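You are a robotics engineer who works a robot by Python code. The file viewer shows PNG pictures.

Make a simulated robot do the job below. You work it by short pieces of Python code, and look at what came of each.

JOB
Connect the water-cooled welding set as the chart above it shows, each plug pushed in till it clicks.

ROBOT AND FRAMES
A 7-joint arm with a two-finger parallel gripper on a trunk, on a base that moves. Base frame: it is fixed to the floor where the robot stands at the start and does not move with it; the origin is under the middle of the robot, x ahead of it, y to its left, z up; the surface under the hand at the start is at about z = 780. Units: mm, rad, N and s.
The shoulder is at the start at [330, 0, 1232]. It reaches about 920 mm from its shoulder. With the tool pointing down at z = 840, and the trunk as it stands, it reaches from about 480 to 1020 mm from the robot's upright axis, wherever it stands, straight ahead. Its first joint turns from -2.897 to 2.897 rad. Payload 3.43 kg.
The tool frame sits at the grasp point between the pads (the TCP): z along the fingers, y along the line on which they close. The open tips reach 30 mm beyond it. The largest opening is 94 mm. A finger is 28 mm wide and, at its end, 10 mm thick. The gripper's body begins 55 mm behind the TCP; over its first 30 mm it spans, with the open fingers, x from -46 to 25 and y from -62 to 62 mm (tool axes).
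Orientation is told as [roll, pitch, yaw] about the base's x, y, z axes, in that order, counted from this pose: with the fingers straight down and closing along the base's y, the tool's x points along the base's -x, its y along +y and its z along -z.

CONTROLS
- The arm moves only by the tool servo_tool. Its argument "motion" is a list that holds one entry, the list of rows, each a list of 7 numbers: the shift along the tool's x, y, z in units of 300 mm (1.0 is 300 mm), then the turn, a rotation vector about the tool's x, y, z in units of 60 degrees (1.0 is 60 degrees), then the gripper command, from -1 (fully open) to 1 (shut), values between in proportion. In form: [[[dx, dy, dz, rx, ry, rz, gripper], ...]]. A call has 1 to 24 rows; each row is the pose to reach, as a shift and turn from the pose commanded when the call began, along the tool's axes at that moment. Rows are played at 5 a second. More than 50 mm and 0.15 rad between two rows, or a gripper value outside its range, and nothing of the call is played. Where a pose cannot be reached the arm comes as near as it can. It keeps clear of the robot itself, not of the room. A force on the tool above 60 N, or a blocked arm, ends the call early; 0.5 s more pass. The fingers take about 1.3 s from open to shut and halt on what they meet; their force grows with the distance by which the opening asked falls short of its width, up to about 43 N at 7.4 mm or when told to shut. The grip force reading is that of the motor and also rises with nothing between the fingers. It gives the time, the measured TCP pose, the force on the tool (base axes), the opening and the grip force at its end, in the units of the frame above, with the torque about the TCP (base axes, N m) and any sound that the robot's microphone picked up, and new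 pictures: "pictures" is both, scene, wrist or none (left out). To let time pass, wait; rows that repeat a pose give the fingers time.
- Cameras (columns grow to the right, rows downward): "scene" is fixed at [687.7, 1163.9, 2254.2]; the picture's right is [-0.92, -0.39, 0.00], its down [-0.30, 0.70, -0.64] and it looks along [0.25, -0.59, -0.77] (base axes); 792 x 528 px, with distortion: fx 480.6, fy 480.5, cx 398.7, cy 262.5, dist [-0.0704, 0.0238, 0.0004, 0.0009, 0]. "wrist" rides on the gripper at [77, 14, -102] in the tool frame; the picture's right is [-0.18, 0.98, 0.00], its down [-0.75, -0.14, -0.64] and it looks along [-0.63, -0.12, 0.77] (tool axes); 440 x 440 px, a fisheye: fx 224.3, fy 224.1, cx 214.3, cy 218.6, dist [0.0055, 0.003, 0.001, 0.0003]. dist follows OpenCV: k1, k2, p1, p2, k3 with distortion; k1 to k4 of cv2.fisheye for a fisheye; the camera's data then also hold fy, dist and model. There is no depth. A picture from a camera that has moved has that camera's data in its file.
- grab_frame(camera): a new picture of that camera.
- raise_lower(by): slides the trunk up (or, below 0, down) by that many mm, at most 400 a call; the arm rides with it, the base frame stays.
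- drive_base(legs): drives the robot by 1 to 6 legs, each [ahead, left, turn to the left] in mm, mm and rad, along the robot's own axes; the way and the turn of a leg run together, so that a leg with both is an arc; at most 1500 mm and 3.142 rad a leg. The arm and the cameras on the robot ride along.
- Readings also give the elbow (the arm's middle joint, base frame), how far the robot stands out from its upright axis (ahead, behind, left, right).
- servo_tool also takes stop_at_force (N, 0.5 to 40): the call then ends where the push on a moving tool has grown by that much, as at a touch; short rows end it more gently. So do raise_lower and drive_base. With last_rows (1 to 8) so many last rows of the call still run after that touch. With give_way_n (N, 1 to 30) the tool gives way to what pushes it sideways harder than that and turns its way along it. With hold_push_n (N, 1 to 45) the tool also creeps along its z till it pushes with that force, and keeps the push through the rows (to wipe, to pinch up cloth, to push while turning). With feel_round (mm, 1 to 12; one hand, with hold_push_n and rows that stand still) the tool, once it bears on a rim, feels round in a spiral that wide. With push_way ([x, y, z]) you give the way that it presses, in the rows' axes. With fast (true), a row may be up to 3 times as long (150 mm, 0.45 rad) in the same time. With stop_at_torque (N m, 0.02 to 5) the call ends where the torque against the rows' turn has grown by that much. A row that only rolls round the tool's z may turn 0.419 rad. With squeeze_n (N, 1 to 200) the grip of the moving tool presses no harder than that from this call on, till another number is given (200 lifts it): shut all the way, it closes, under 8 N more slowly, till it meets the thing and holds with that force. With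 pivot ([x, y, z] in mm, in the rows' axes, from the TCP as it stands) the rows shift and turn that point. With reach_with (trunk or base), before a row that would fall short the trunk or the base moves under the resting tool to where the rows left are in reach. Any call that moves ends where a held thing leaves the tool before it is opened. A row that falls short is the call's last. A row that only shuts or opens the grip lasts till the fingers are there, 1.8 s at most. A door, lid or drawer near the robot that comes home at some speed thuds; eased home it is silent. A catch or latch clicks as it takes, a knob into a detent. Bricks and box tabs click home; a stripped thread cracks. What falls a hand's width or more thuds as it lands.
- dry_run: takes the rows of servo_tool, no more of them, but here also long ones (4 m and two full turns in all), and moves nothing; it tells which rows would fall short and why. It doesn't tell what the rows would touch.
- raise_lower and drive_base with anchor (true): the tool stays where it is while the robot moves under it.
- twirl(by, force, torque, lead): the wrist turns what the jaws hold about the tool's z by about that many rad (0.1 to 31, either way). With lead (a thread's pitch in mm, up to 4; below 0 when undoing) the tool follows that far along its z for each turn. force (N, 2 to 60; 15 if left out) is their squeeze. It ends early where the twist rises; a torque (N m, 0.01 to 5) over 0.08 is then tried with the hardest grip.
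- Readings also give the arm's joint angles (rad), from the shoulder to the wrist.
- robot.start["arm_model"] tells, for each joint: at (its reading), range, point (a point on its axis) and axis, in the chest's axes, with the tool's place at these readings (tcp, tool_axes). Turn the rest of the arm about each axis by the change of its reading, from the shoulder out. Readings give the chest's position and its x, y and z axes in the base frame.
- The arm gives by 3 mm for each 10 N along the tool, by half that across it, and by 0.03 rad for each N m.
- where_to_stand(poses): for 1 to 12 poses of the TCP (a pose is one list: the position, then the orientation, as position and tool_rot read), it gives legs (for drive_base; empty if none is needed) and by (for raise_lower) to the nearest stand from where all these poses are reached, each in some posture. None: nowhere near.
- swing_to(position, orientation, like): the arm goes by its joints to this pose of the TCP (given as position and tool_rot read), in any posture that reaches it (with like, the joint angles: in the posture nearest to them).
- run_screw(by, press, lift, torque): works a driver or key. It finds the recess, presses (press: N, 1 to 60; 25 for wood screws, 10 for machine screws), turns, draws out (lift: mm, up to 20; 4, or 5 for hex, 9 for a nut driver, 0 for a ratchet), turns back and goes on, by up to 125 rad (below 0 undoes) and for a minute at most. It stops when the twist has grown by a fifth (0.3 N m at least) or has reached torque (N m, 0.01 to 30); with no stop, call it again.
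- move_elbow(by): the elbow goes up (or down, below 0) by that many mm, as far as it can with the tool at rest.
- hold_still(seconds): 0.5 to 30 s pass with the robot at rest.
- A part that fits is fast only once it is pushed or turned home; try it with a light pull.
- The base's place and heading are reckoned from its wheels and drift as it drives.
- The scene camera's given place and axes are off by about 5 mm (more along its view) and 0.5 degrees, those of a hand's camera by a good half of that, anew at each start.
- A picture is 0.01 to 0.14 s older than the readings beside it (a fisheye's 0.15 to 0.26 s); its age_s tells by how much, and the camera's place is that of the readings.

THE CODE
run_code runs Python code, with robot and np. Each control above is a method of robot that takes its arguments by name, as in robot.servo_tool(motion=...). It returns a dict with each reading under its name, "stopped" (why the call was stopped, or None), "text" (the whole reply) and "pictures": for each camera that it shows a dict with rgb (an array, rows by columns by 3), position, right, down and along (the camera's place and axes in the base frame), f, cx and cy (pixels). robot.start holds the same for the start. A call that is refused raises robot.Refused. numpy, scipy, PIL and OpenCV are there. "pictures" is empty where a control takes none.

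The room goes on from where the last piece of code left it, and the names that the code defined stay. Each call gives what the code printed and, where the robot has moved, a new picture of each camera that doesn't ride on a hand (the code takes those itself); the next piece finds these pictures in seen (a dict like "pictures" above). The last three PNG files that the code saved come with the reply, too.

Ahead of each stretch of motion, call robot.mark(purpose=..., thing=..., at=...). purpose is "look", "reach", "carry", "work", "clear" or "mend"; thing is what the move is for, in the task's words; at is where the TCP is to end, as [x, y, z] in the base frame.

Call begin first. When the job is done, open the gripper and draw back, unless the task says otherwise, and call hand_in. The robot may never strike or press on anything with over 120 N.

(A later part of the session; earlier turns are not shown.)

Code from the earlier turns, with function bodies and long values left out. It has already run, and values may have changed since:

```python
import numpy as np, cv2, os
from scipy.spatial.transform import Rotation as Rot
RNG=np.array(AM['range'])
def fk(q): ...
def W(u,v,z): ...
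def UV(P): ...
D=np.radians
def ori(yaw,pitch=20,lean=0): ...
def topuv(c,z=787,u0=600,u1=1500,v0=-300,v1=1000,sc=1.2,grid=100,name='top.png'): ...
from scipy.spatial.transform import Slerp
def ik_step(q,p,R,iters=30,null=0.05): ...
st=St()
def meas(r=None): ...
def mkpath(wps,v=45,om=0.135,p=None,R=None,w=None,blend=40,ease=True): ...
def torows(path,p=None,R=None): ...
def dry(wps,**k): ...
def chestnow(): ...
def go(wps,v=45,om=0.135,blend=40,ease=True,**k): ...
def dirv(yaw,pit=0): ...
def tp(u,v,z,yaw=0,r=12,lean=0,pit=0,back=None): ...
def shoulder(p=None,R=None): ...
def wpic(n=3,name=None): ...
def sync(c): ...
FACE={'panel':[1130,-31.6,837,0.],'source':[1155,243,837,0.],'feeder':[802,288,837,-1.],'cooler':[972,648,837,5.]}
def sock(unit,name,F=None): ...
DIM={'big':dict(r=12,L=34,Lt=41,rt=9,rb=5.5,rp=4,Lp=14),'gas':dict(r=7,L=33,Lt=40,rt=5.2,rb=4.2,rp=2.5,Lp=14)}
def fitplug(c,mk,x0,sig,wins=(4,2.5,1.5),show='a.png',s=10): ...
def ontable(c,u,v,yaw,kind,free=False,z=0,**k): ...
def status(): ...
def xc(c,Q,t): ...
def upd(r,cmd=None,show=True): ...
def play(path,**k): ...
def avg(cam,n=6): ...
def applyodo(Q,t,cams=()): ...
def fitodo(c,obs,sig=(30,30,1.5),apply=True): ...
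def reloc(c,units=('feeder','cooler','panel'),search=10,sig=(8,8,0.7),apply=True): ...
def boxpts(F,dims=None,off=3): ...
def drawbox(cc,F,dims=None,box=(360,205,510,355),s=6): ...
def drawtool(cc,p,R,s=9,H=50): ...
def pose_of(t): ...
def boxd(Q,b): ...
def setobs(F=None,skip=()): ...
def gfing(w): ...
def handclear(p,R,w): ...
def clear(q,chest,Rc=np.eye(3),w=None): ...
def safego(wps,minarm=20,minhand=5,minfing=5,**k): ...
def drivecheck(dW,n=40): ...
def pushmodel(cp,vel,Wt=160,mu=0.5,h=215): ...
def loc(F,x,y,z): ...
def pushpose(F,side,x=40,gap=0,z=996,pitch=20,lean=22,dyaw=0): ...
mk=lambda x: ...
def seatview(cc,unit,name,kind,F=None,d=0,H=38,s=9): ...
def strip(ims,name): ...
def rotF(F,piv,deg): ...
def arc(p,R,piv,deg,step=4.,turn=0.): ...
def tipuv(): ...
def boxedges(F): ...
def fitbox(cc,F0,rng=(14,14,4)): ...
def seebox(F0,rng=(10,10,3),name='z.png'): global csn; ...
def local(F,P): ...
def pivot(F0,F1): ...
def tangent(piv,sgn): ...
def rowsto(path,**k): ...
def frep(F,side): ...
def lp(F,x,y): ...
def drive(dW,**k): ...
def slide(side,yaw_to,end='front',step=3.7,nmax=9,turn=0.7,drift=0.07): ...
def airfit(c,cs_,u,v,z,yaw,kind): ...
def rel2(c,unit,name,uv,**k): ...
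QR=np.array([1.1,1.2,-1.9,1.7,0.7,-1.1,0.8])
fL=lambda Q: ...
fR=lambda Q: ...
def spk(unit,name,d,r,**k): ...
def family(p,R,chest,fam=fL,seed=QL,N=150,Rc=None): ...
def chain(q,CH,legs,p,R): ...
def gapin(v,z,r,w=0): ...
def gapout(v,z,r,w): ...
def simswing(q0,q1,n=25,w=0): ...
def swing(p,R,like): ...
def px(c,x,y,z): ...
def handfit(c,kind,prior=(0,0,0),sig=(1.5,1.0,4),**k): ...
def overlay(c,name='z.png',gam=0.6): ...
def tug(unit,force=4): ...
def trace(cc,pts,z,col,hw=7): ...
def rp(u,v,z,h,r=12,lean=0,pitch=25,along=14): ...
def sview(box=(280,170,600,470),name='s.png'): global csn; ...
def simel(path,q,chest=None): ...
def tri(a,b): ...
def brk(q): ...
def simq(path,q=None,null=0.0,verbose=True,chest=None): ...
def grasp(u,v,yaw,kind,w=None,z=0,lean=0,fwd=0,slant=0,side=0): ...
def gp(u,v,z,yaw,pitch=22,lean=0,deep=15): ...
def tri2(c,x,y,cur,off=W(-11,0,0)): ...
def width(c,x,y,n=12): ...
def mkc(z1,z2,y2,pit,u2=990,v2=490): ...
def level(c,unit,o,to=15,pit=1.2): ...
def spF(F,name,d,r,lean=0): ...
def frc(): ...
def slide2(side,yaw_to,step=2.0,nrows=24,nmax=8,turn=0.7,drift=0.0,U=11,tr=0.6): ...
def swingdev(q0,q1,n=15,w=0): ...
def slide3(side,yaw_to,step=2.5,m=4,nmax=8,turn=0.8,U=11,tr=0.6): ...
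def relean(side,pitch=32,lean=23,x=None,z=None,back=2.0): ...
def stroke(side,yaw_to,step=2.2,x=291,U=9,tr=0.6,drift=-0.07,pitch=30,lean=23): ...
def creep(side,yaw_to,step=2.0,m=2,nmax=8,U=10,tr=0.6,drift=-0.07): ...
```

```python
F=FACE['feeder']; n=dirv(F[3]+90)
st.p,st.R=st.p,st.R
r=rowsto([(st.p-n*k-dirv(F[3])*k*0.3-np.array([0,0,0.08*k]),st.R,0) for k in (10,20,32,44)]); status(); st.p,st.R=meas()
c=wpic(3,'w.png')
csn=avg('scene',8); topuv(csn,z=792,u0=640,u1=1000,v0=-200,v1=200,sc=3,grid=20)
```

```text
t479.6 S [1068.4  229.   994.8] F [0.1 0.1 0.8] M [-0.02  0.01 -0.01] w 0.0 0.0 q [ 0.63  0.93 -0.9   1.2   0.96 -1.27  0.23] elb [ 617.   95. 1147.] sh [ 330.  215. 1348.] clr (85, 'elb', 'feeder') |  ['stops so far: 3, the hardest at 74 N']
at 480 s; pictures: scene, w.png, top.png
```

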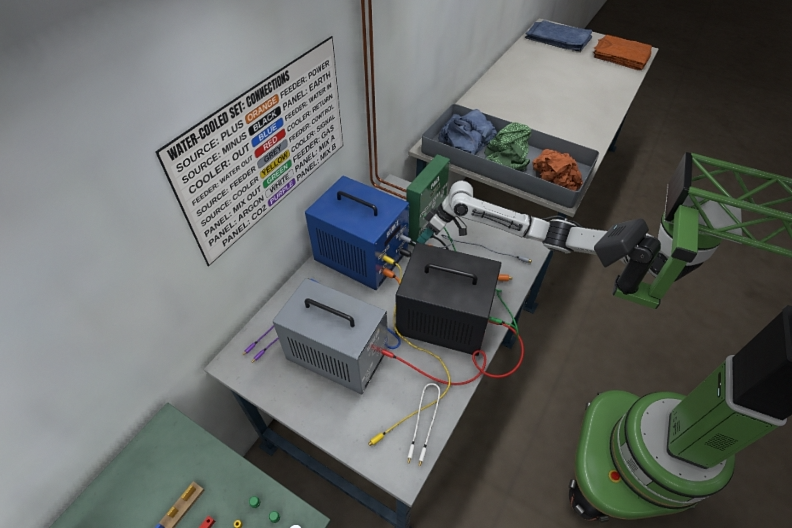

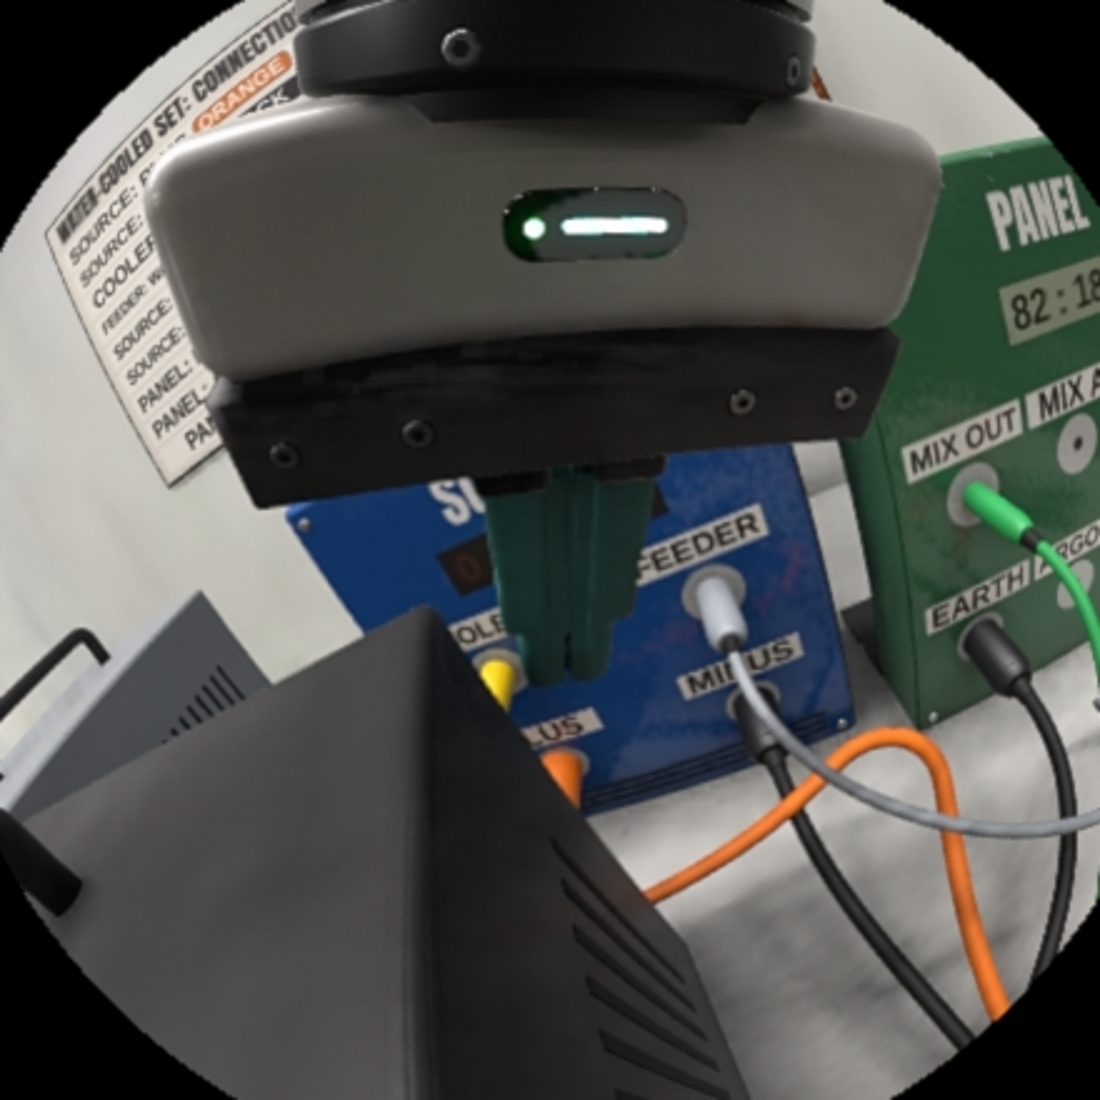

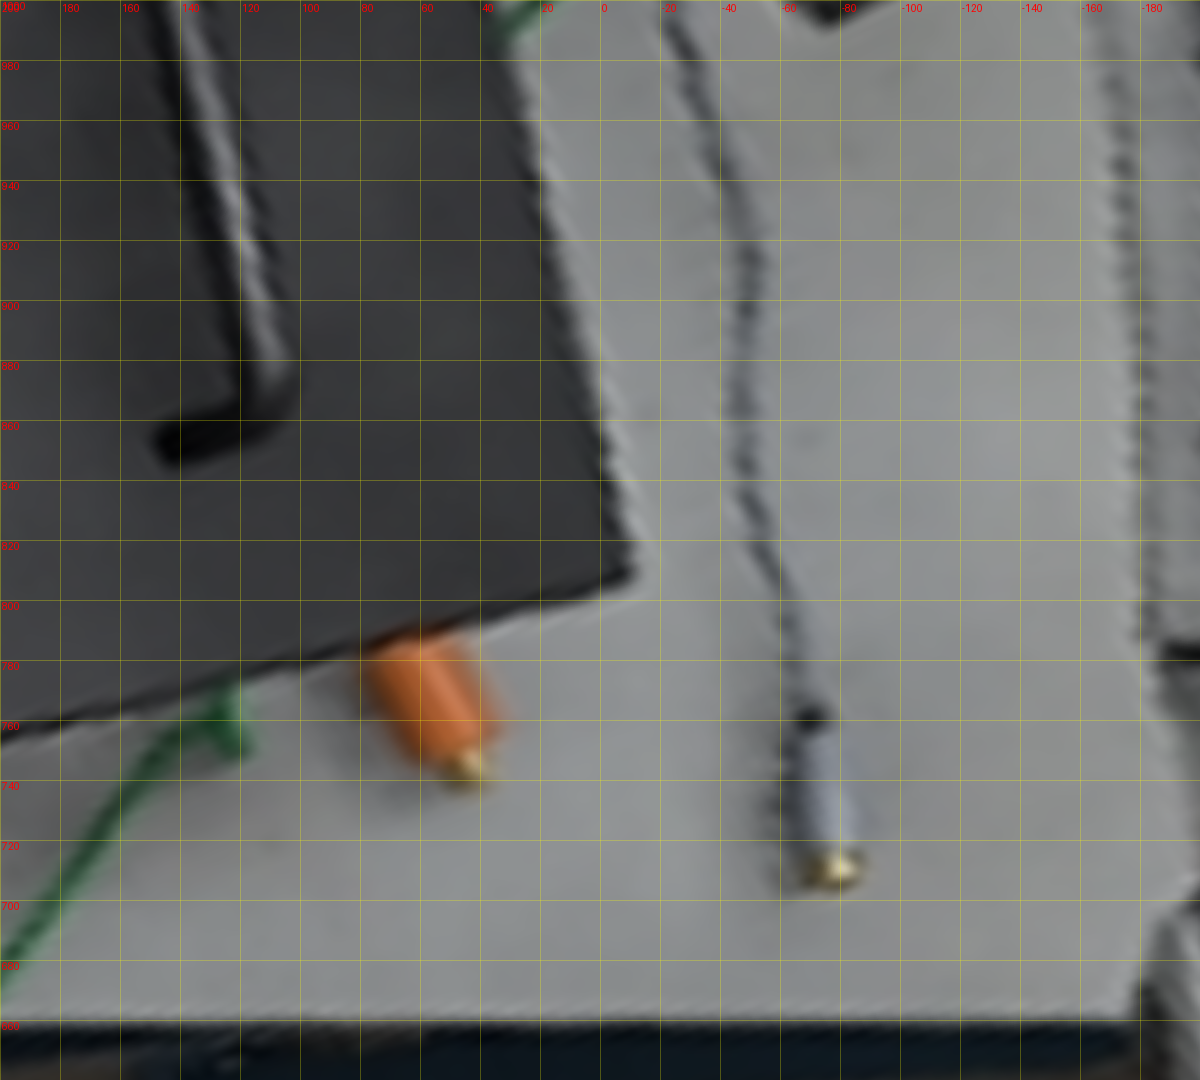

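```python
ch,Rc=chestnow(); F=FACE['feeder']; st.rad=12.8
def legsO(lean):
    a=[(*tp(1010,130,1020,25,12.8,10),20),(*tp(880,20,1010,95,12.8,0,pit=-10),30),(*tp(790,30,960,170,12.8,lean/2,pit=-5),38),(*tp(762,45,860,210,12.8,lean),38)]
    b=[(*tp(750,46,793,210,12.8,lean),38)]
    s=sock('feeder','POWER'); y=F[3]
    cc=[(*tp(735,42,850,200,12.8,lean),0),(*tp(680,75,870,150,12.8,lean/2),0),(*tp(660,150,865,90,12.8,0),0),(*tp(690,200,850,45,12.8,0),0),(*spF(F,'POWER',24,12.8),0)]
    return [('to',a,0),('grasp',b,0),('carry',cc,24)]
for lean in (0,-12):
  for q0 in [qq for qq in family(st.p,st.R,ch,fam=fR,seed=QR,N=200) if 0.9<qq[1]<1.5][::2]:
    print(lean,q0.round(2),UV(Rc@fk(q0)[2][3]+ch).round()); chain(q0,ch,legsO(lean),st.p,st.R)
```

```text
0 [ 0.61  0.91 -0.84  1.2   0.92 -1.3   0.21] [ 618.  101. 1140.]
to         28 rows; end q [ 1.04  1.26 -1.99  1.54  1.34 -1.53 -2.91] elb [ 574.  -36. 1219.] arm (26, 'feeder', 'fore', 27) hand (33, 'feeder', 'body', 0) fing (20, 'feeder', 0) margin (0.08, 'j7', 26) err 0.0
grasp      2 rows; end q [ 0.99  1.18 -2.09  1.41  1.3  -1.41 -2.94] elb [ 576.  -16. 1189.] arm (-7, 'feeder', 'fore', 1) hand (41, 'feeder', 'body', 1) fing (73, 'feeder', 1) margin (0.07, 'j7', 1) err 0.0
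carry      27 rows; end q [ 2.05  0.46 -2.36  2.15  0.2  -1.44  0.33] elb [ 308.   72. 1004.] arm (2, 'feeder', 'fore', 0) hand (32, 'feeder', 'body', 26) fing (30, 'feeder', 26) margin (0.14, 'j7', 0) err 0.0
0 [ 0.72  1.01 -1.12  1.22  1.09 -1.17  0.3 ] [ 620.   67. 1165.]
to         28 rows; end q [ 1.04  1.26 -1.99  1.54  1.34 -1.53 -2.91] elb [ 575.  -36. 1220.] arm (26, 'feeder', 'fore', 27) hand (33, 'feeder', 'body', 0) fing (20, 'feeder', 0) margin (0.09, 'j7', 26) err 0.0
grasp      2 rows; end q [ 0.99  1.18 -2.09  1.41  1.3  -1.41 -2.94] elb [ 576.  -16. 1190.] arm (-7, 'feeder', 'fore', 1) hand (41, 'feeder', 'body', 1) fing (73, 'feeder', 1) margin (0.07, 'j7', 1) err 0.0
carry      27 rows; end q [ 2.05  0.46 -2.36  2.15  0.2  -1.44  0.33] elb [ 308.   71. 1004.] arm (2, 'feeder', 'fore', 0) hand (32, 'feeder', 'body', 26) fing (30, 'feeder', 26) margin (0.14, 'j7', 0) err 0.0
0 [ 0.78  1.15 -1.38  1.24  1.28 -1.02  0.37] [ 626.   40. 1202.]
to         28 rows; end q [ 1.03  1.28 -2.02  1.54  1.36 -1.51 -2.9 ] elb [ 578.  -36. 1227.] arm (26, 'feeder', 'fore', 27) hand (33, 'feeder', 'body', 0) fing (20, 'feeder', 0) margin (0.1, 'j7', 27) err 0.0
grasp      2 rows; end q [ 0.99  1.18 -2.09  1.41  1.3  -1.41 -2.94] elb [ 577.  -16. 1190.] arm (-7, 'feeder', 'fore', 1) hand (41, 'feeder', 'body', 1) fing (73, 'feeder', 1) margin (0.07, 'j7', 1) err 0.0
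carry      27 rows; end q [ 2.05  0.47 -2.36  2.15  0.21 -1.43  0.33] elb [ 309.   71. 1005.] arm (2, 'feeder', 'fore', 0) hand (32, 'feeder', 'body', 26) fing (30, 'feeder', 26) margin (0.14, 'j7', 0) err 0.0
0 [ 0.8   1.31 -1.64  1.25  1.49 -0.83  0.42] [ 636.   25. 1250.]
to         28 rows; end q [ 1.02  1.31 -2.04  1.54  1.39 -1.48 -2.9 ] elb [ 582.  -36. 1234.] arm (26, 'feeder', 'fore', 27) hand (33, 'feeder', 'body', 0) fing (20, 'feeder', 0) margin (0.1, 'j7', 27) err 0.0
grasp      2 rows; end q [ 0.99  1.19 -2.09  1.41  1.31 -1.4  -2.93] elb [ 577.  -16. 1191.] arm (-7, 'feeder', 'fore', 1) hand (41, 'feeder', 'body', 1) fing (73, 'feeder', 1) margin (0.07, 'j7', 1) err 0.0
carry      27 rows; end q [ 2.04  0.47 -2.36  2.15  0.21 -1.43  0.33] elb [ 309.   71. 1005.] arm (2, 'feeder', 'fore', 0) hand (32, 'feeder', 'body', 26) fing (30, 'feeder', 26) margin (0.14, 'j7', 0) err 0.0
0 [ 0.76  1.49 -1.91  1.25  1.75 -0.63  0.41] [ 651.   29. 1304.]
to         28 rows; end q [ 0.98  1.38 -2.13  1.54  1.47 -1.39 -2.89] elb [ 595.  -32. 1257.] arm (27, 'feeder', 'fore', 27) hand (33, 'feeder', 'body', 0) fing (20, 'feeder', 0) margin (0.12, 'j7', 27) err 0.0
grasp      2 rows; end q [ 0.98  1.2  -2.11  1.41  1.32 -1.39 -2.93] elb [ 580.  -16. 1195.] arm (-7, 'feeder', 'fore', 1) hand (41, 'feeder', 'body', 1) fing (73, 'feeder', 1) margin (0.07, 'j7', 1) err 0.0
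carry      27 rows; end q [ 2.04  0.47 -2.35  2.15  0.21 -1.43  0.34] elb [ 309.   69. 1005.] arm (2, 'feeder', 'fore', 0) hand (32, 'feeder', 'body', 26) fing (30, 'feeder', 26) margin (0.14, 'j7', 0) err 0.0
-12 [ 0.61  0.91 -0.84  1.2   0.92 -1.3   0.21] [ 618.  101. 1140.]
to         29 rows; end q [ 1.01  1.27 -1.96  1.38  1.56 -1.52 -3.  ] elb [ 583.  -29. 1224.] arm (56, 'feeder', 'fore', 28) hand (33, 'feeder', 'body', 0) fing (20, 'feeder', 0) margin (0.0, 'j7', 27) err 13.3
grasp      2 rows; end q [ 0.96  1.17 -2.02  1.24  1.51 -1.42 -3.  ] elb [ 584.   -7. 1188.] arm (30, 'feeder', 'fore', 1) hand (58, 'feeder', 'body', 1) fing (82, 'feeder', 1) margin (0.0, 'j7', 0) err 19.1
carry      27 rows; end q [ 2.01  0.49 -2.34  2.15  0.22 -1.42  0.37] elb [ 312.   61. 1009.] arm (41, 'feeder', 'fore', 0) hand (32, 'feeder', 'body', 26) fing (30, 'feeder', 26) margin (0.0, 'j7', 0) err 10.5
-12 [ 0.72  1.01 -1.12  1.22  1.09 -1.17  0.3 ] [ 620.   67. 1165.]
to         29 rows; end q [ 1.01  1.27 -1.96  1.38  1.56 -1.52 -3.  ] elb [ 583.  -29. 1224.] arm (56, 'feeder', 'fore', 28) hand (33, 'feeder', 'body', 0) fing (20, 'feeder', 0) margin (0.0, 'j7', 27) err 13.3
grasp      2 rows; end q [ 0.96  1.17 -2.02  1.24  1.51 -1.42 -3.  ] elb [ 584.   -7. 1188.] arm (30, 'feeder', 'fore', 1) hand (58, 'feeder', 'body', 1) fing (82, 'feeder', 1) margin (0.0, 'j7', 0) err 19.1
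carry      27 rows; end q [ 2.01  0.49 -2.34  2.15  0.22 -1.42  0.37] elb [ 312.   61. 1009.] arm (41, 'feeder', 'fore', 0) hand (32, 'feeder', 'body', 26) fing (30, 'feeder', 26) margin (0.0, 'j7', 0) err 10.5
-12 [ 0.78  1.15 -1.38  1.24  1.28 -1.02  0.37] [ 626.   40. 1202.]
to         29 rows; end q [ 1.01  1.27 -1.96  1.38  1.56 -1.52 -3.  ] elb [ 584.  -29. 1225.] arm (56, 'feeder', 'fore', 28) hand (33, 'feeder', 'body', 0) fing (20, 'feeder', 0) margin (0.0, 'j7', 27) err 13.3
grasp      2 rows; end q [ 0.96  1.17 -2.02  1.24  1.51 -1.42 -3.  ] elb [ 584.   -7. 1188.] arm (30, 'feeder', 'fore', 1) hand (58, 'feeder', 'body', 1) fing (82, 'feeder', 1) margin (0.0, 'j7', 0) err 19.1
carry      27 rows; end q [ 2.01  0.49 -2.34  2.15  0.22 -1.42  0.37] elb [ 312.   61. 1009.] arm (41, 'feeder', 'fore', 0) hand (32, 'feeder', 'body', 26) fing (30, 'feeder', 26) margin (0.0, 'j7', 0) err 10.5
-12 [ 0.8   1.31 -1.64  1.25  1.49 -0.83  0.42] [ 636.   25. 1250.]
to         29 rows; end q [ 1.01  1.27 -1.96  1.38  1.56 -1.52 -3.  ] elb [ 584.  -29. 1225.] arm (56, 'feeder', 'fore', 28) hand (33, 'feeder', 'body', 0) fing (20, 'feeder', 0) margin (0.0, 'j7', 27) err 13.3
grasp      2 rows; end q [ 0.96  1.17 -2.02  1.24  1.51 -1.42 -3.  ] elb [ 584.   -7. 1188.] arm (30, 'feeder', 'fore', 1) hand (58, 'feeder', 'body', 1) fing (82, 'feeder', 1) margin (0.0, 'j7', 0) err 19.1
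carry      27 rows; end q [ 2.01  0.49 -2.34  2.15  0.22 -1.42  0.37] elb [ 312.   61. 1009.] arm (41, 'feeder', 'fore', 0) hand (32, 'feeder', 'body', 26) fing (30, 'feeder', 26) margin (0.0, 'j7', 0) err 10.5
-12 [ 0.76  1.49 -1.91  1.25  1.75 -0.63  0.41] [ 651.   29. 1304.]
to         29 rows; end q [ 1.01  1.27 -1.96  1.38  1.56 -1.52 -3.  ] elb [ 584.  -29. 1225.] arm (56, 'feeder', 'fore', 28) hand (33, 'feeder', 'body', 0) fing (20, 'feeder', 0) margin (0.0, 'j7', 27) err 13.3
grasp      2 rows; end q [ 0.96  1.17 -2.02  1.24  1.51 -1.42 -3.  ] elb [ 584.   -7. 1188.] arm (30, 'feeder', 'fore', 1) hand (58, 'feeder', 'body', 1) fing (82, 'feeder', 1) margin (0.0, 'j7', 0) err 19.1
carry      27 rows; end q [ 2.01  0.49 -2.34  2.15  0.22 -1.42  0.37] elb [ 312.   61. 1009.] arm (41, 'feeder', 'fore', 0) hand (32, 'feeder', 'body', 26) fing (30, 'feeder', 26) margin (0.0, 'j7', 0) err 10.5
at 480 s; pictures: none, as the robot has not moved
```

```python
def legsO(yaw,lean):
    a=[(*tp(1010,130,1020,25,12.8,10),20),(*tp(880,10,1010,90,12.8,0,pit=-10),30),(*tp(790,25,960,160,12.8,lean,pit=-5),42),(*tp(764,45,860,yaw,12.8,lean),42)]
    b=[(*tp(750,48,793,yaw,12.8,lean),42)]
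    cc=[(*tp(730,42,850,yaw-8,12.8,lean),0),(*tp(680,75,870,150,12.8,lean/2),0),(*tp(660,150,865,90,12.8,0),0),(*tp(690,200,850,45,12.8,0),0),(*spF(F,'POWER',24,12.8),0)]
    return [('to',a,0),('grasp',b,0),('carry',cc,24)]
q0=np.array(st.r['joint angles'])
for yaw,lean in ((196,-12),(200,-10)):
    print(yaw,lean); chain(q0,ch,legsO(yaw,lean),st.p,st.R)
CH=W(340,90,1348); p0,R0_=tp(900,0,1020,25,12.8); q0b=family(p0,R0_,CH,fam=fR,seed=QR)[3]
for yaw,lean in ((205,-12),):
    print(yaw,lean,'right'); L=legsO(yaw,lean); L[0]=('to',L[0][1][1:],0); chain(q0b,CH,L,p0,R0_)
```

```text
196 -12
to         27 rows; end q [ 1.05  1.2  -1.85  1.32  1.54 -1.57 -2.99] elb [ 570.  -33. 1205.] arm (80, 'feeder', 'fore', 26) hand (33, 'feeder', 'body', 0) fing (20, 'feeder', 0) margin (0.01, 'j7', 26) err 0.0
grasp      2 rows; end q [ 1.    1.13 -1.94  1.19  1.53 -1.44 -3.  ] elb [ 573.  -11. 1178.] arm (55, 'feeder', 'fore', 1) hand (72, 'feeder', 'body', 1) fing (89, 'feeder', 1) margin (0.0, 'j7', 0) err 4.9
carry      25 rows; end q [ 2.    0.49 -2.34  2.15  0.22 -1.42  0.37] elb [ 312.   61. 1009.] arm (64, 'feeder', 'fore', 0) hand (32, 'feeder', 'body', 24) fing (30, 'feeder', 24) margin (0.04, 'j7', 0) err 0.0
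200 -10
to         27 rows; end q [ 1.04  1.22 -1.89  1.36  1.52 -1.55 -3.  ] elb [ 574.  -32. 1211.] arm (67, 'feeder', 'fore', 26) hand (33, 'feeder', 'body', 0) fing (20, 'feeder', 0) margin (0.01, 'j7', 26) err 0.0
grasp      2 rows; end q [ 0.99  1.15 -1.98  1.23  1.5  -1.43 -3.  ] elb [ 576.  -11. 1182.] arm (41, 'feeder', 'fore', 1) hand (65, 'feeder', 'body', 1) fing (84, 'feeder', 1) margin (0.0, 'j7', 0) err 4.6
carry      26 rows; end q [ 2.01  0.49 -2.35  2.15  0.21 -1.42  0.36] elb [ 311.   62. 1008.] arm (50, 'feeder', 'fore', 0) hand (32, 'feeder', 'body', 25) fing (30, 'feeder', 25) margin (0.03, 'j7', 0) err 0.0
205 -12 right
to         25 rows; end q [ 0.94  1.03 -1.7   1.51  1.35 -1.73 -2.83] elb [ 587. -110. 1153.] arm (73, 'feeder', 'fore', 24) hand (68, 'feeder', 'body', 24) fing (88, 'feeder', 24) margin (0.14, 'j6', 0) err 0.0
grasp      2 rows; end q [ 0.89  1.04 -1.87  1.39  1.39 -1.52 -2.87] elb [ 594.  -97. 1150.] arm (45, 'feeder', 'fore', 1) hand (61, 'feeder', 'body', 1) fing (81, 'feeder', 1) margin (0.13, 'j7', 1) err 0.0
carry      27 rows; end q [ 1.74  0.37 -2.39  2.1   0.03 -1.51  0.62] elb [363. -18. 992.] arm (55, 'feeder', 'fore', 0) hand (32, 'feeder', 'body', 26) fing (30, 'feeder', 26) margin (0.14, 'j3', 22) err 0.0
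at 480 s; pictures: none, as the robot has not moved
```

```python
robot.mark(purpose='reach',thing='orange lead, free plug',at=[float(x) for x in tp(750,46,793,207,12.8,-12)[0]])
dW=W(5,-150,0)
if drivecheck(dW)>=18:
    drive(dW)
    c=wpic(3); reloc(c,('panel',),search=22); overlay(c)
    ch,Rc=chestnow(); L=legsO(207,-12); L[0]=('to',[(*tp(960,30,1015,45,12.8,5,pit=-12),15)]+L[0][1][1:],0); chain(np.array(st.r['joint angles']),ch,L,st.p,st.R)
```

```text
drive clearance (11, 'feeder', 'fing', np.float64(0.0))
at 480 s; pictures: none, as the robot has not moved
```

```python
p_,R_=meas(); print([handclear(p_+dW*f,R_,0) for f in (0.1,0.3,0.6,1)])
dW=W(-5,-150,0); drive(dW)
c=wpic(3); reloc(c,('panel',),search=22); overlay(c)
ch,Rc=chestnow(); L=legsO(207,-12); L[0]=('to',[(*tp(960,30,1015,45,12.8,5,pit=-12),15)]+L[0][1][1:],0); q=chain(np.array(st.r['joint angles']),ch,L,st.p,st.R)
```

```text
[{'body': (28, 'feeder'), 'cam': (55, 'feeder'), 'fing': (25, 'feeder')}, {'body': (45, 'feeder'), 'cam': (75, 'feeder'), 'fing': (55, 'feeder')}, {'body': (54, 'panel'), 'cam': (114, 'feeder'), 'fing': (70, 'panel')}, {'body': (52, 'panel'), 'cam': (169, 'feeder'), 'fing': (55, 'pMIX OUT')}]
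t481.4 S [1064.6   83.1  998.5] F [-0.4 -0.1 -0.4] M [ 0.   -0.03 -0.01] w 0.0 0.0 q [ 0.63  0.93 -0.9   1.2   0.96 -1.27  0.23] elb [ 616.  -53. 1146.] sh [ 326.   66. 1349.] clr (164, 'wristax', 'panel') |  ['stops so far: 3, the hardest at 74 N']
[4.9, 13.9, 0.007]
odo fix du,dv,deg,dz [-6.96 -6.29 -0.66  0.24] sd [1.7  2.17 0.53] chi 2.6 ['ARGON', 'CO2', 'MIX A', 'MIX B']
to         28 rows; end q [ 0.82  0.99 -1.6   1.41  1.3  -1.77 -2.88] elb [ 582. -101. 1145.] arm (69, 'feeder', 'fore', 27) hand (66, 'feeder', 'body', 27) fing (63, 'pMIX OUT', 0) margin (0.13, 'j7', 27) err 0.0
grasp      2 rows; end q [ 0.76  1.06 -1.87  1.29  1.45 -1.48 -2.9 ] elb [ 599.  -92. 1160.] arm (41, 'feeder', 'fore', 1) hand (59, 'feeder', 'body', 1) fing (80, 'feeder', 1) margin (0.1, 'j7', 1) err 0.0
carry      27 rows; end q [ 1.67  0.24 -2.28  2.02 -0.01 -1.52  0.54] elb [350.   3. 983.] arm (52, 'feeder', 'fore', 0) hand (32, 'feeder', 'body', 26) fing (30, 'feeder', 26) margin (0.19, 'j7', 0) err 0.0
at 481 s; pictures: scene, z.png
```

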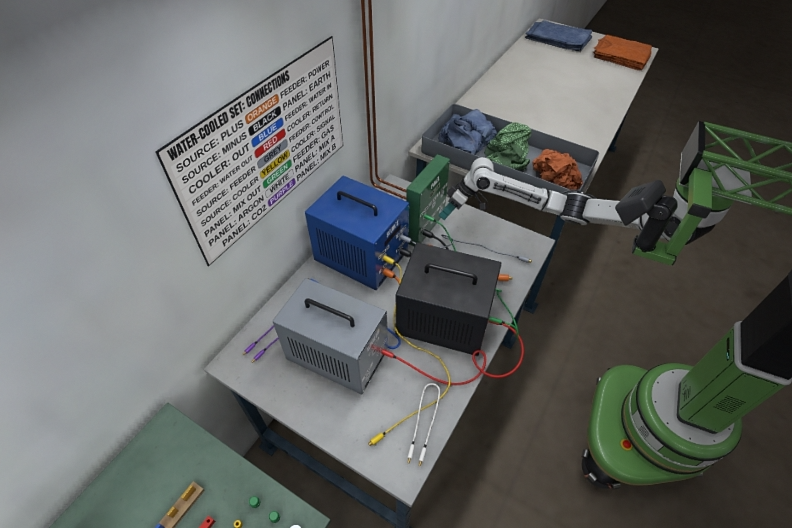

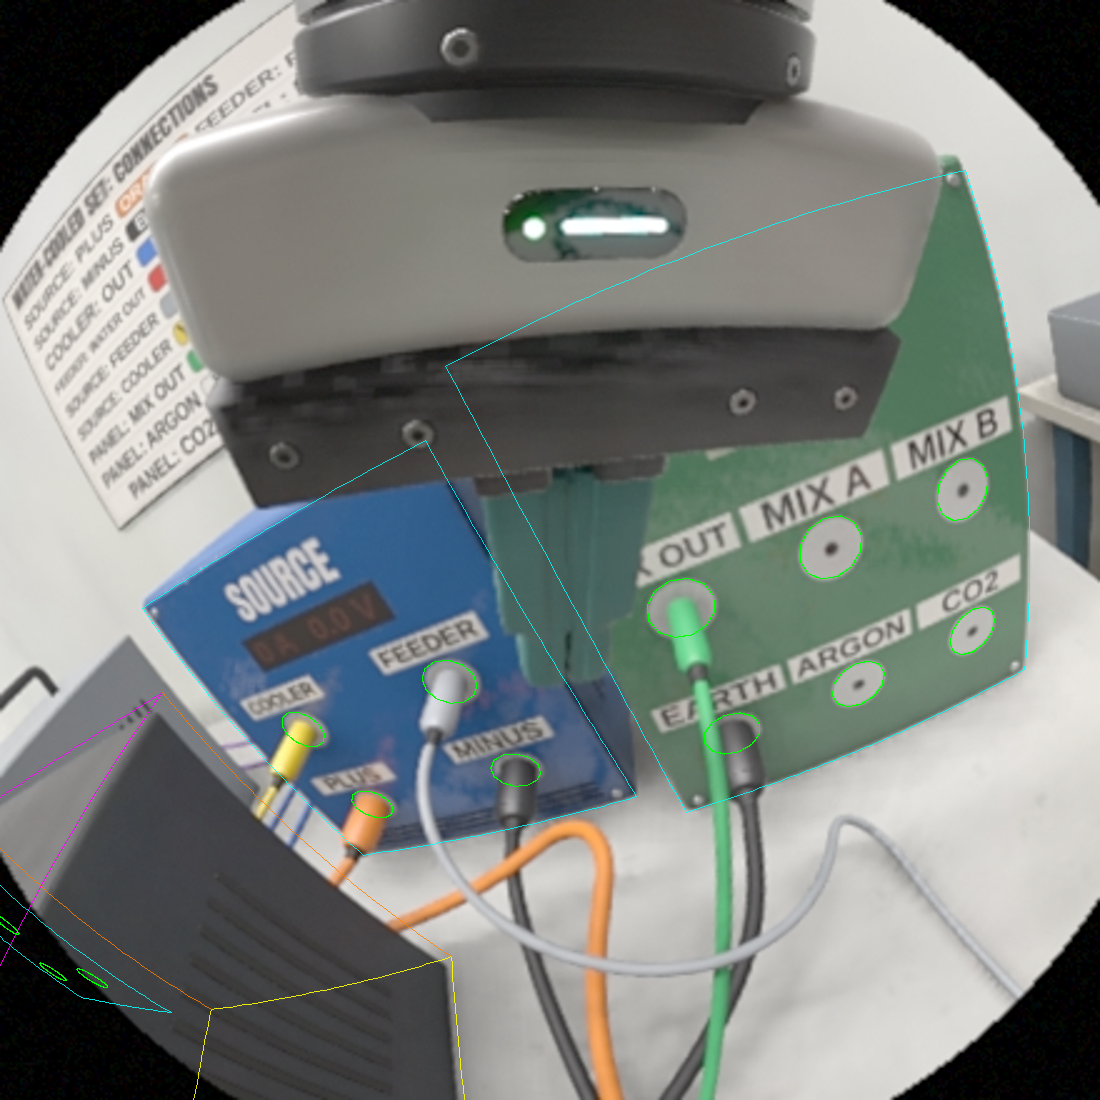

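```python
r=dry(L[0][1],blend=25)
if 'short' not in r['text']:
    r=safego(L[0][1],blend=25)
    c=wpic(3,'w.png'); sview()
```

```text
would fall short: row 22, 23, 24 (row 22: joint 6, 7 at its end (1 is at the shoulder); short by 3.0 mm and 0.524 rad; another posture of the arm reaches the last pose; with reach_with the robot looks for a place from which the rows are in reach)
at 481 s; pictures: scene
```

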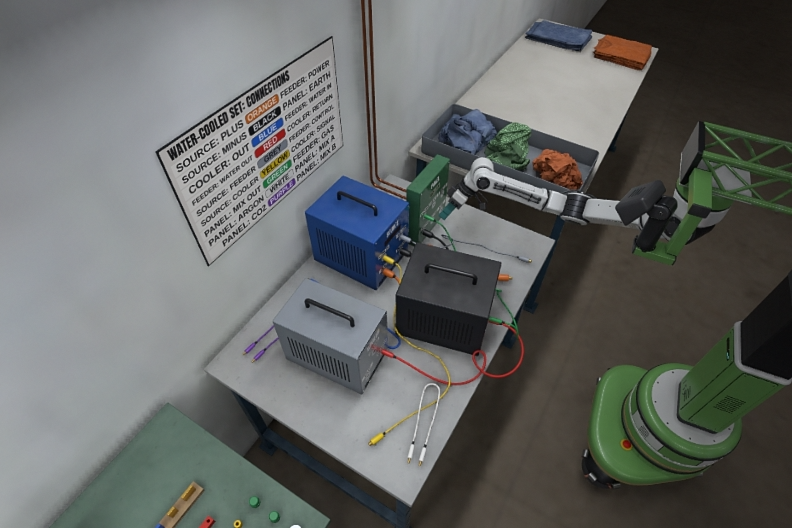

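```python
def simraw(path,q,chest=None):
    ch,Rc=chestnow(); ch=ch if chest is None else chest; wm=(9,)
    for i,(p,R,w) in enumerate(path):
        q,e,er=ik_step(q,Rc.T@(p-ch),Rc.T@R,iters=9,null=0); m=np.minimum(q-RNG[:,0],RNG[:,1]-q); wm=min(wm,(round(float(m.min()),2),'j%d'%(m.argmin()+1),i))
    print('   raw end',q.round(2),'elb',UV(Rc@fk(q)[2][3]+ch).round(),wm); return q
path=mkpath(L[0][1]+L[1][1],blend=25)
for qq in family(st.p,st.R,ch,fam=fR,seed=QR,N=300):
    if qq[1]>0.95: print(qq.round(2),UV(Rc@fk(qq)[2][3]+ch).round()); simraw(path,qq)
```

```text
[ 0.67  0.97 -1.02  1.21  1.04 -1.22  0.27] [ 608.  -71. 1157.]
   raw end [ 0.78  0.96 -1.72  1.28  1.3  -1.6  -2.93] elb [ 581.  -86. 1131.] (0.07, 'j7', 29)
[ 0.72  1.03 -1.15  1.22  1.12 -1.15  0.31] [ 609.  -86. 1171.]
   raw end [ 0.77  1.   -1.78  1.28  1.36 -1.56 -2.92] elb [ 588.  -89. 1143.] (0.09, 'j7', 29)
[ 0.75  1.09 -1.28  1.23  1.2  -1.08  0.35] [ 612.  -99. 1187.]
   raw end [ 0.76  1.04 -1.84  1.28  1.41 -1.51 -2.91] elb [ 594.  -91. 1153.] (0.09, 'j7', 29)
[ 0.78  1.16 -1.4   1.23  1.29 -1.    0.38] [ 615. -110. 1207.]
   raw end [ 0.75  1.08 -1.89  1.29  1.46 -1.47 -2.9 ] elb [ 601.  -92. 1163.] (0.1, 'j7', 29)
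[ 0.79  1.23 -1.52  1.24  1.39 -0.92  0.4 ] [ 620. -119. 1228.]
   raw end [ 0.74  1.11 -1.93  1.29  1.51 -1.43 -2.9 ] elb [ 607.  -92. 1172.] (0.1, 'j7', 29)
[ 0.79  1.32 -1.66  1.24  1.5  -0.82  0.42] [ 625. -124. 1254.]
   raw end [ 0.73  1.14 -1.97  1.29  1.56 -1.39 -2.9 ] elb [ 613.  -91. 1182.] (0.11, 'j7', 29)
[ 0.78  1.4  -1.78  1.24  1.61 -0.73  0.42] [ 632. -124. 1278.]
   raw end [ 0.71  1.17 -2.01  1.29  1.6  -1.36 -2.9 ] elb [ 618.  -90. 1189.] (0.11, 'j7', 29)
[ 0.76  1.48 -1.9   1.24  1.75 -0.64  0.41] [ 639. -120. 1303.]
   raw end [ 0.7   1.19 -2.05  1.29  1.64 -1.33 -2.9 ] elb [ 622.  -88. 1196.] (0.1, 'j7', 29)
[ 0.72  1.56 -2.02  1.23  1.91 -0.55  0.36] [ 647. -110. 1328.]
   raw end [ 0.69  1.22 -2.08  1.29  1.68 -1.3  -2.9 ] elb [ 627.  -86. 1203.] (0.1, 'j7', 29)
[ 0.66  1.63 -2.15  1.21  2.12 -0.48  0.26] [ 655.  -95. 1350.]
   raw end [ 0.67  1.24 -2.12  1.28  1.72 -1.27 -2.91] elb [ 632.  -83. 1211.] (0.1, 'j7', 29)
[ 0.58  1.7  -2.3   1.15  2.45 -0.44  0.07] [ 665.  -71. 1372.]
   raw end [ 0.64  1.28 -2.19  1.28  1.79 -1.21 -2.92] elb [ 640.  -76. 1224.] (0.08, 'j7', 29)
at 481 s; pictures: none, as the robot has not moved
```

```python
upd(robot.move_elbow(by=95),(st.p,st.R))
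toO=[(*tp(960,30,1015,45,12.8,5,pit=-12),15),(*tp(880,10,1000,90,12.8,0,pit=-10),30),(*tp(790,25,940,160,12.8,-8,pit=-5),42),(*tp(764,45,858,204,12.8,-10),42)]
r=dry(toO+[(*tp(750,48,793,204,12.8,-10),42)],blend=25)
if 'short' not in r['text']:
    r=safego(toO,blend=25)
    c=wpic(3,'w.png'); sview()
```

```text
t483.1 S [1058.3   75.5  998.6] F [-0.3 -0.5  0.9] M [ 0.02  0.03 -0.01] w 0.0 0.1 q [ 0.8   1.29 -1.6   1.25  1.45 -0.86  0.42] elb [ 622. -123. 1242.] sh [ 319.   68. 1347.] clr (170, 'wristax', 'panel') |  ['stops so far: 3, the hardest at 74 N']
would fall short: row 22, 23 (row 22: joint 6, 7 at its end (1 is at the shoulder); short by 2.0 mm and 0.314 rad; another posture of the arm reaches the last pose; with reach_with the robot looks for a place from which the rows are in reach)
at 483 s; pictures: scene
```

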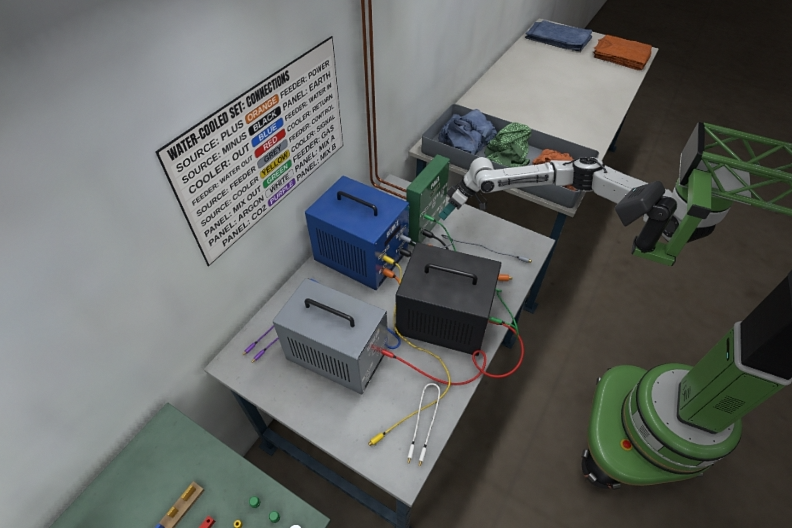

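```python
path=mkpath(toO,blend=25); simq(path); h=len(path)//2
r=play(path[:h])
r=robot.dry_run(motion=[[list(map(float,x)) for x in torows(path[h:]+[(*tp(750,48,820,204,12.8,-10),42),(*tp(750,48,793,204,12.8,-10),42)])]]); print(r['text'])
if 'short' not in r['text']:
    r=play(path[h:]); c=wpic(3,'w.png'); sview()
```

```text
28 rows; end q [ 0.78  1.24 -1.92  1.43  1.6  -1.48 -2.77] elb [ 617. -115. 1217.] arm (69, 'feeder', 'fore', 27) hand (66, 'feeder', 'body', 27) fing (66, 'pMIX OUT', 0) margin (0.23, 'j7', 27) err 0.0
t487.5 S [860.   15.1 987.6] F [ 0.4 -0.  -0.2] M [-0.   -0.04 -0.01] w 32.0 0.1 q [ 1.05  1.42 -1.74  1.63  1.62 -1.28 -1.12] elb [ 568. -199. 1284.] sh [ 318.   67. 1349.] clr (243, 'fore', 'feeder') |  ['stops so far: 3, the hardest at 74 N']
every row is in reach
t490.7 S [763.   44.5 855.8] F [ 0.4  1.  -0.1] M [-0.03 -0.02  0.04] w 41.9 0.2 q [ 0.79  1.24 -1.92  1.44  1.58 -1.48 -2.77] elb [ 614. -116. 1215.] sh [ 318.   67. 1349.] clr (69, 'fore', 'feeder') |  ['stops so far: 3, the hardest at 74 N']
at 491 s; pictures: scene, w.png, s.png
```

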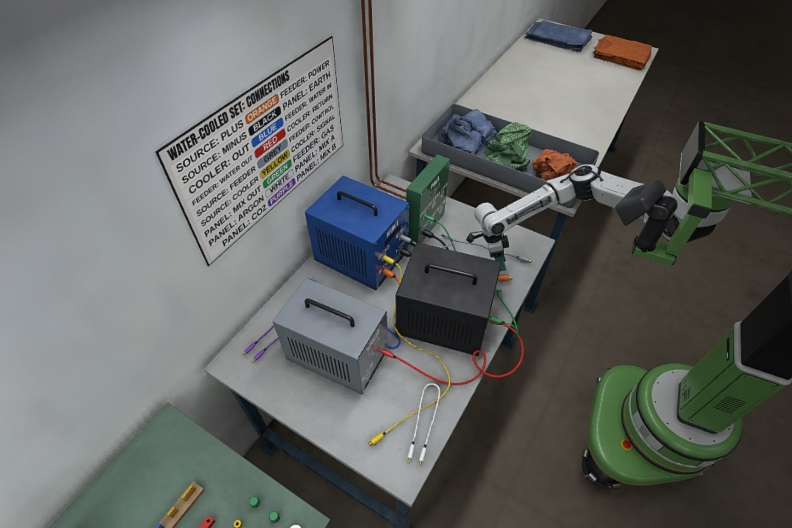

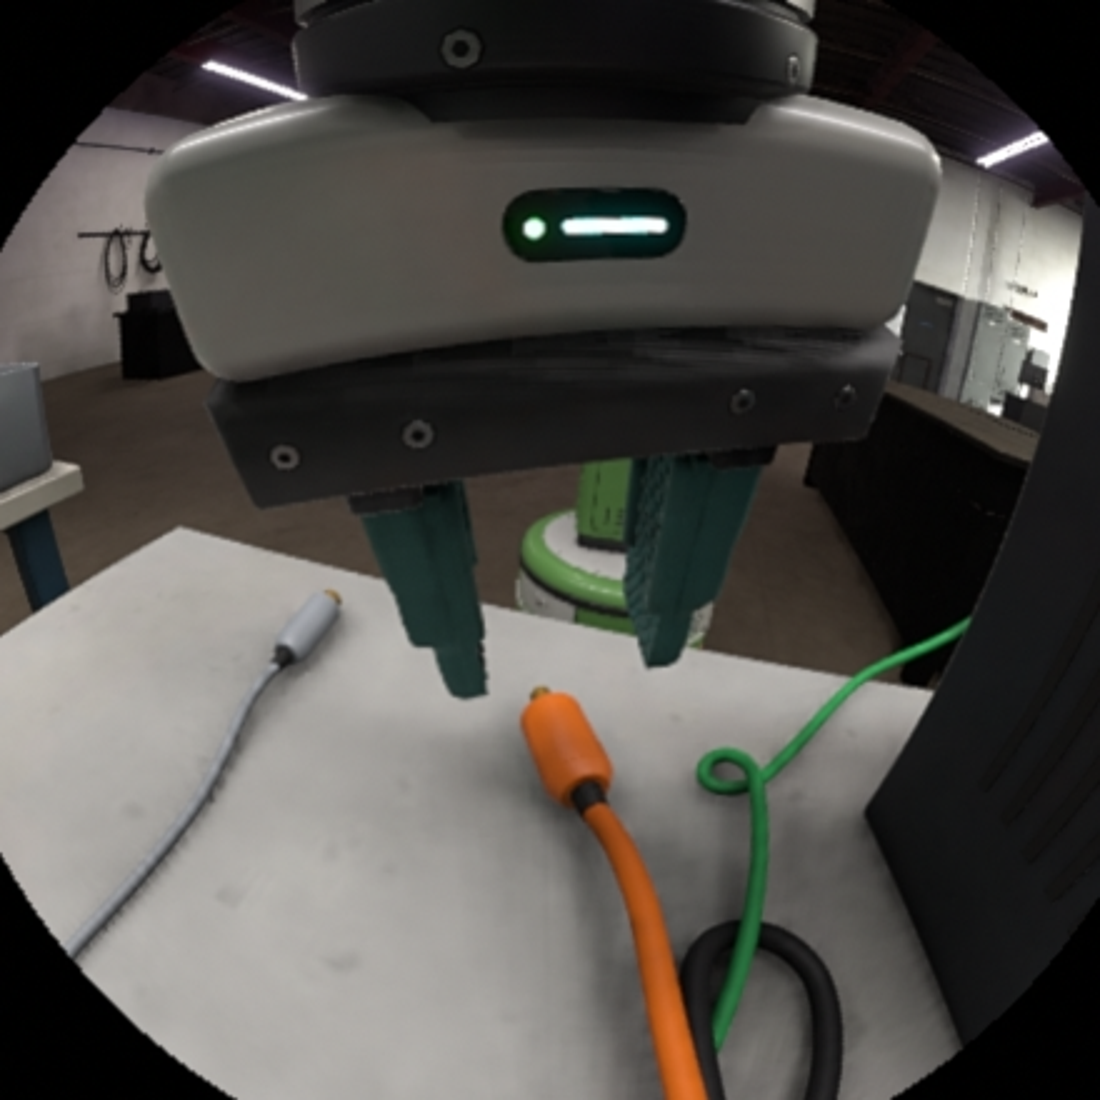

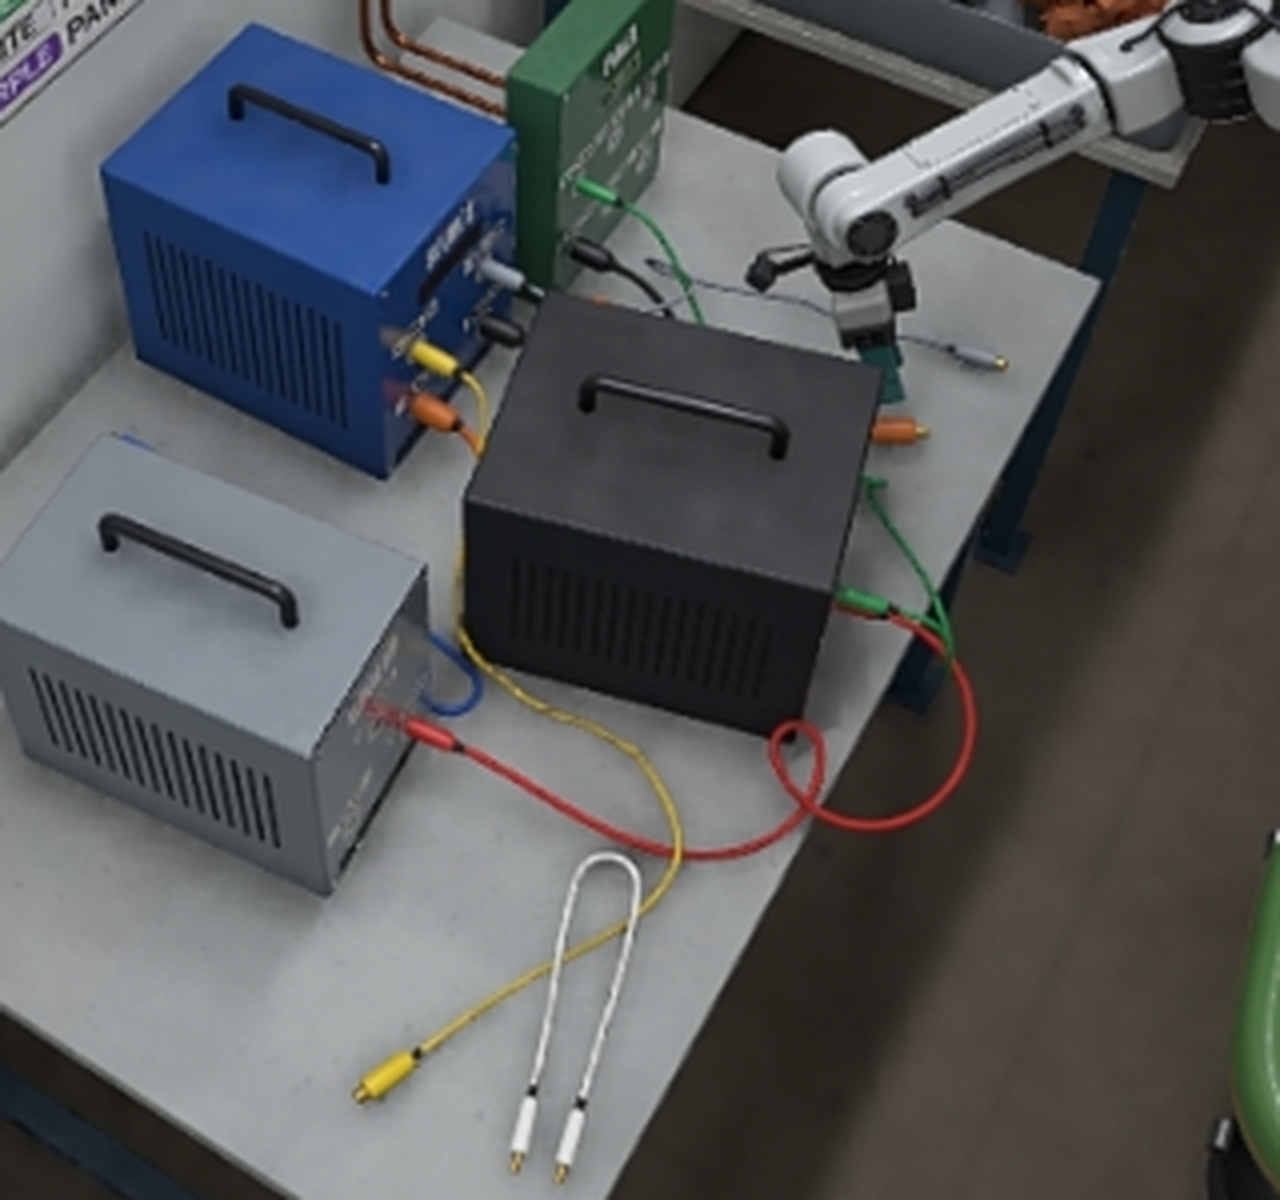

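```python
a=px(c,549,712,793); b=px(c,590,796,793); print(a,b,np.degrees(np.arctan2(*(a-b)[1::-1])))
xO,im=ontable(c,a[0],a[1],212,'or'); print('FR',px(c,866,812,780),'grey',px(c,323,603,789),px(c,284,656,789)); cO=c
for yaw in (206,210,214): simq(mkpath([(*tp(xO[0],xO[1],791,yaw,12.8,-10),42)]))
```

```text
[747.4107426   47.71686111 793.        ] [783.28906301  71.91941757 793.        ] -145.99744953408631
on table [750.   49.1 210.8  -7.8] rms 1.21
FR [755.09972199 183.02122633 780.        ] grey [714.08754542 -80.41349775 789.        ] [758.69417677 -71.01436767 789.        ]
2 rows; end q [ 0.73  1.13 -1.97  1.29  1.52 -1.4  -2.85] elb [ 610.  -89. 1178.] arm (35, 'feeder', 'fore', 1) hand (57, 'feeder', 'body', 1) fing (78, 'feeder', 1) margin (0.15, 'j7', 1) err 0.0
2 rows; end q [ 0.71  1.14 -1.98  1.3   1.51 -1.41 -2.9 ] elb [ 612.  -86. 1180.] arm (28, 'feeder', 'fore', 1) hand (53, 'feeder', 'body', 1) fing (75, 'feeder', 1) margin (0.11, 'j7', 1) err 0.0
2 rows; end q [ 0.71  1.13 -1.98  1.31  1.49 -1.42 -2.94] elb [ 613.  -83. 1179.] arm (20, 'feeder', 'fore', 1) hand (49, 'feeder', 'body', 1) fing (73, 'feeder', 1) margin (0.06, 'j7', 1) err 0.0
at 491 s; pictures: a.png
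```

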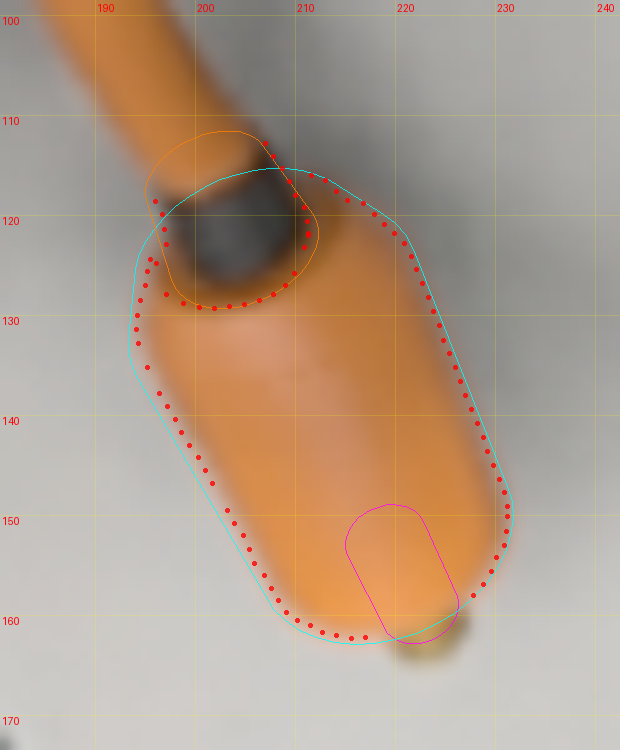

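```python
x2,im=fitplug(c,lambda x:(W(x[0],x[1],792.5),dirv(x[2],x[3]),DIM['big']),[748,48,211,-1],[8,8,8,2],wins=(2.5,1.5))[:2]; print(x2.round(1)); im.save('b.png')
sync(c); u_,v_=(x2[0]+749)/2,(x2[1]+48.5)/2
yaw=209; r=12.8; st.rad=r; st.kind='or'; p1,R1=tp(u_,v_,796,yaw,r,-10)
go([(p1+[0,0,28],R1,38),(p1+[0,0,8],R1,36)],v=30,blend=10)
r_=play([(p1+[0,0,dz],R1,36) for dz in (4,2,0,-1.5,-3,-4.5)],stop_at_force=2.5)
p1=st.p+[0,0,0.4]; R1=st.R
play([(p1,R1,28),(p1+[0,0,-0.6],R1,0),(p1+[0,0,-0.6],R1,0)]); st.held=st.r['grip_width']
c=wpic(3,'w.png'); S=UV(shoulder(c['tp2'],c['tR2'])+shoulder())/2; al=(u_-S[0])*np.cos(D(yaw))+(v_-S[1])*np.sin(D(yaw)); print(S,al)
st.hx,im=handfit(c,'or',prior=(al,792.8-S[2],0),sig=(2,0.8,3))
```

```text
[748.6  48.2 211.9  -3.8]
t491.6 S [752.2  49.  806.3] F [-0.2  0.3 -0.4] M [-0.03 -0.02 -0.01] w 36.2 0.0 q [ 0.74  1.16 -1.98  1.35  1.52 -1.42 -2.86] elb [ 614.  -96. 1190.] sh [ 318.   67. 1350.] clr (32, 'fore', 'feeder') |  ['stops so far: 3, the hardest at 74 N']
t493.4 S [749.5  47.2 794.8] F [-0.8 -0.2  1.7] M [-0.02  0.02  0.04] w 36.0 0.1 q [ 0.73  1.14 -1.98  1.33  1.51 -1.41 -2.88] elb [ 613.  -91. 1179.] sh [ 318.   67. 1350.] clr (32, 'fore', 'feeder') | stopped in row 6: the force on the tool changed by as much as was asked; th ['stops so far: 3, the hardest at 74 N']
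t494.6 S [749.1  47.3 795.5] F [0.  0.7 1.7] M [0.03 0.02 0.02] w 23.6 42.9 q [ 0.73  1.14 -1.98  1.32  1.52 -1.41 -2.88] elb [ 613.  -92. 1180.] sh [ 318.   67. 1350.] clr (31, 'fore', 'feeder') |  ['stops so far: 3, the hardest at 74 N']
[749.70501308  47.54110995 795.88254021] 0.4134606134378943
in hand: along,up,tilt,left,yaw [ 8.5 -6.7 -0.5 -0.1  1. ] rms 1.03
at 495 s; pictures: scene, b.png, w.png, a.png
```

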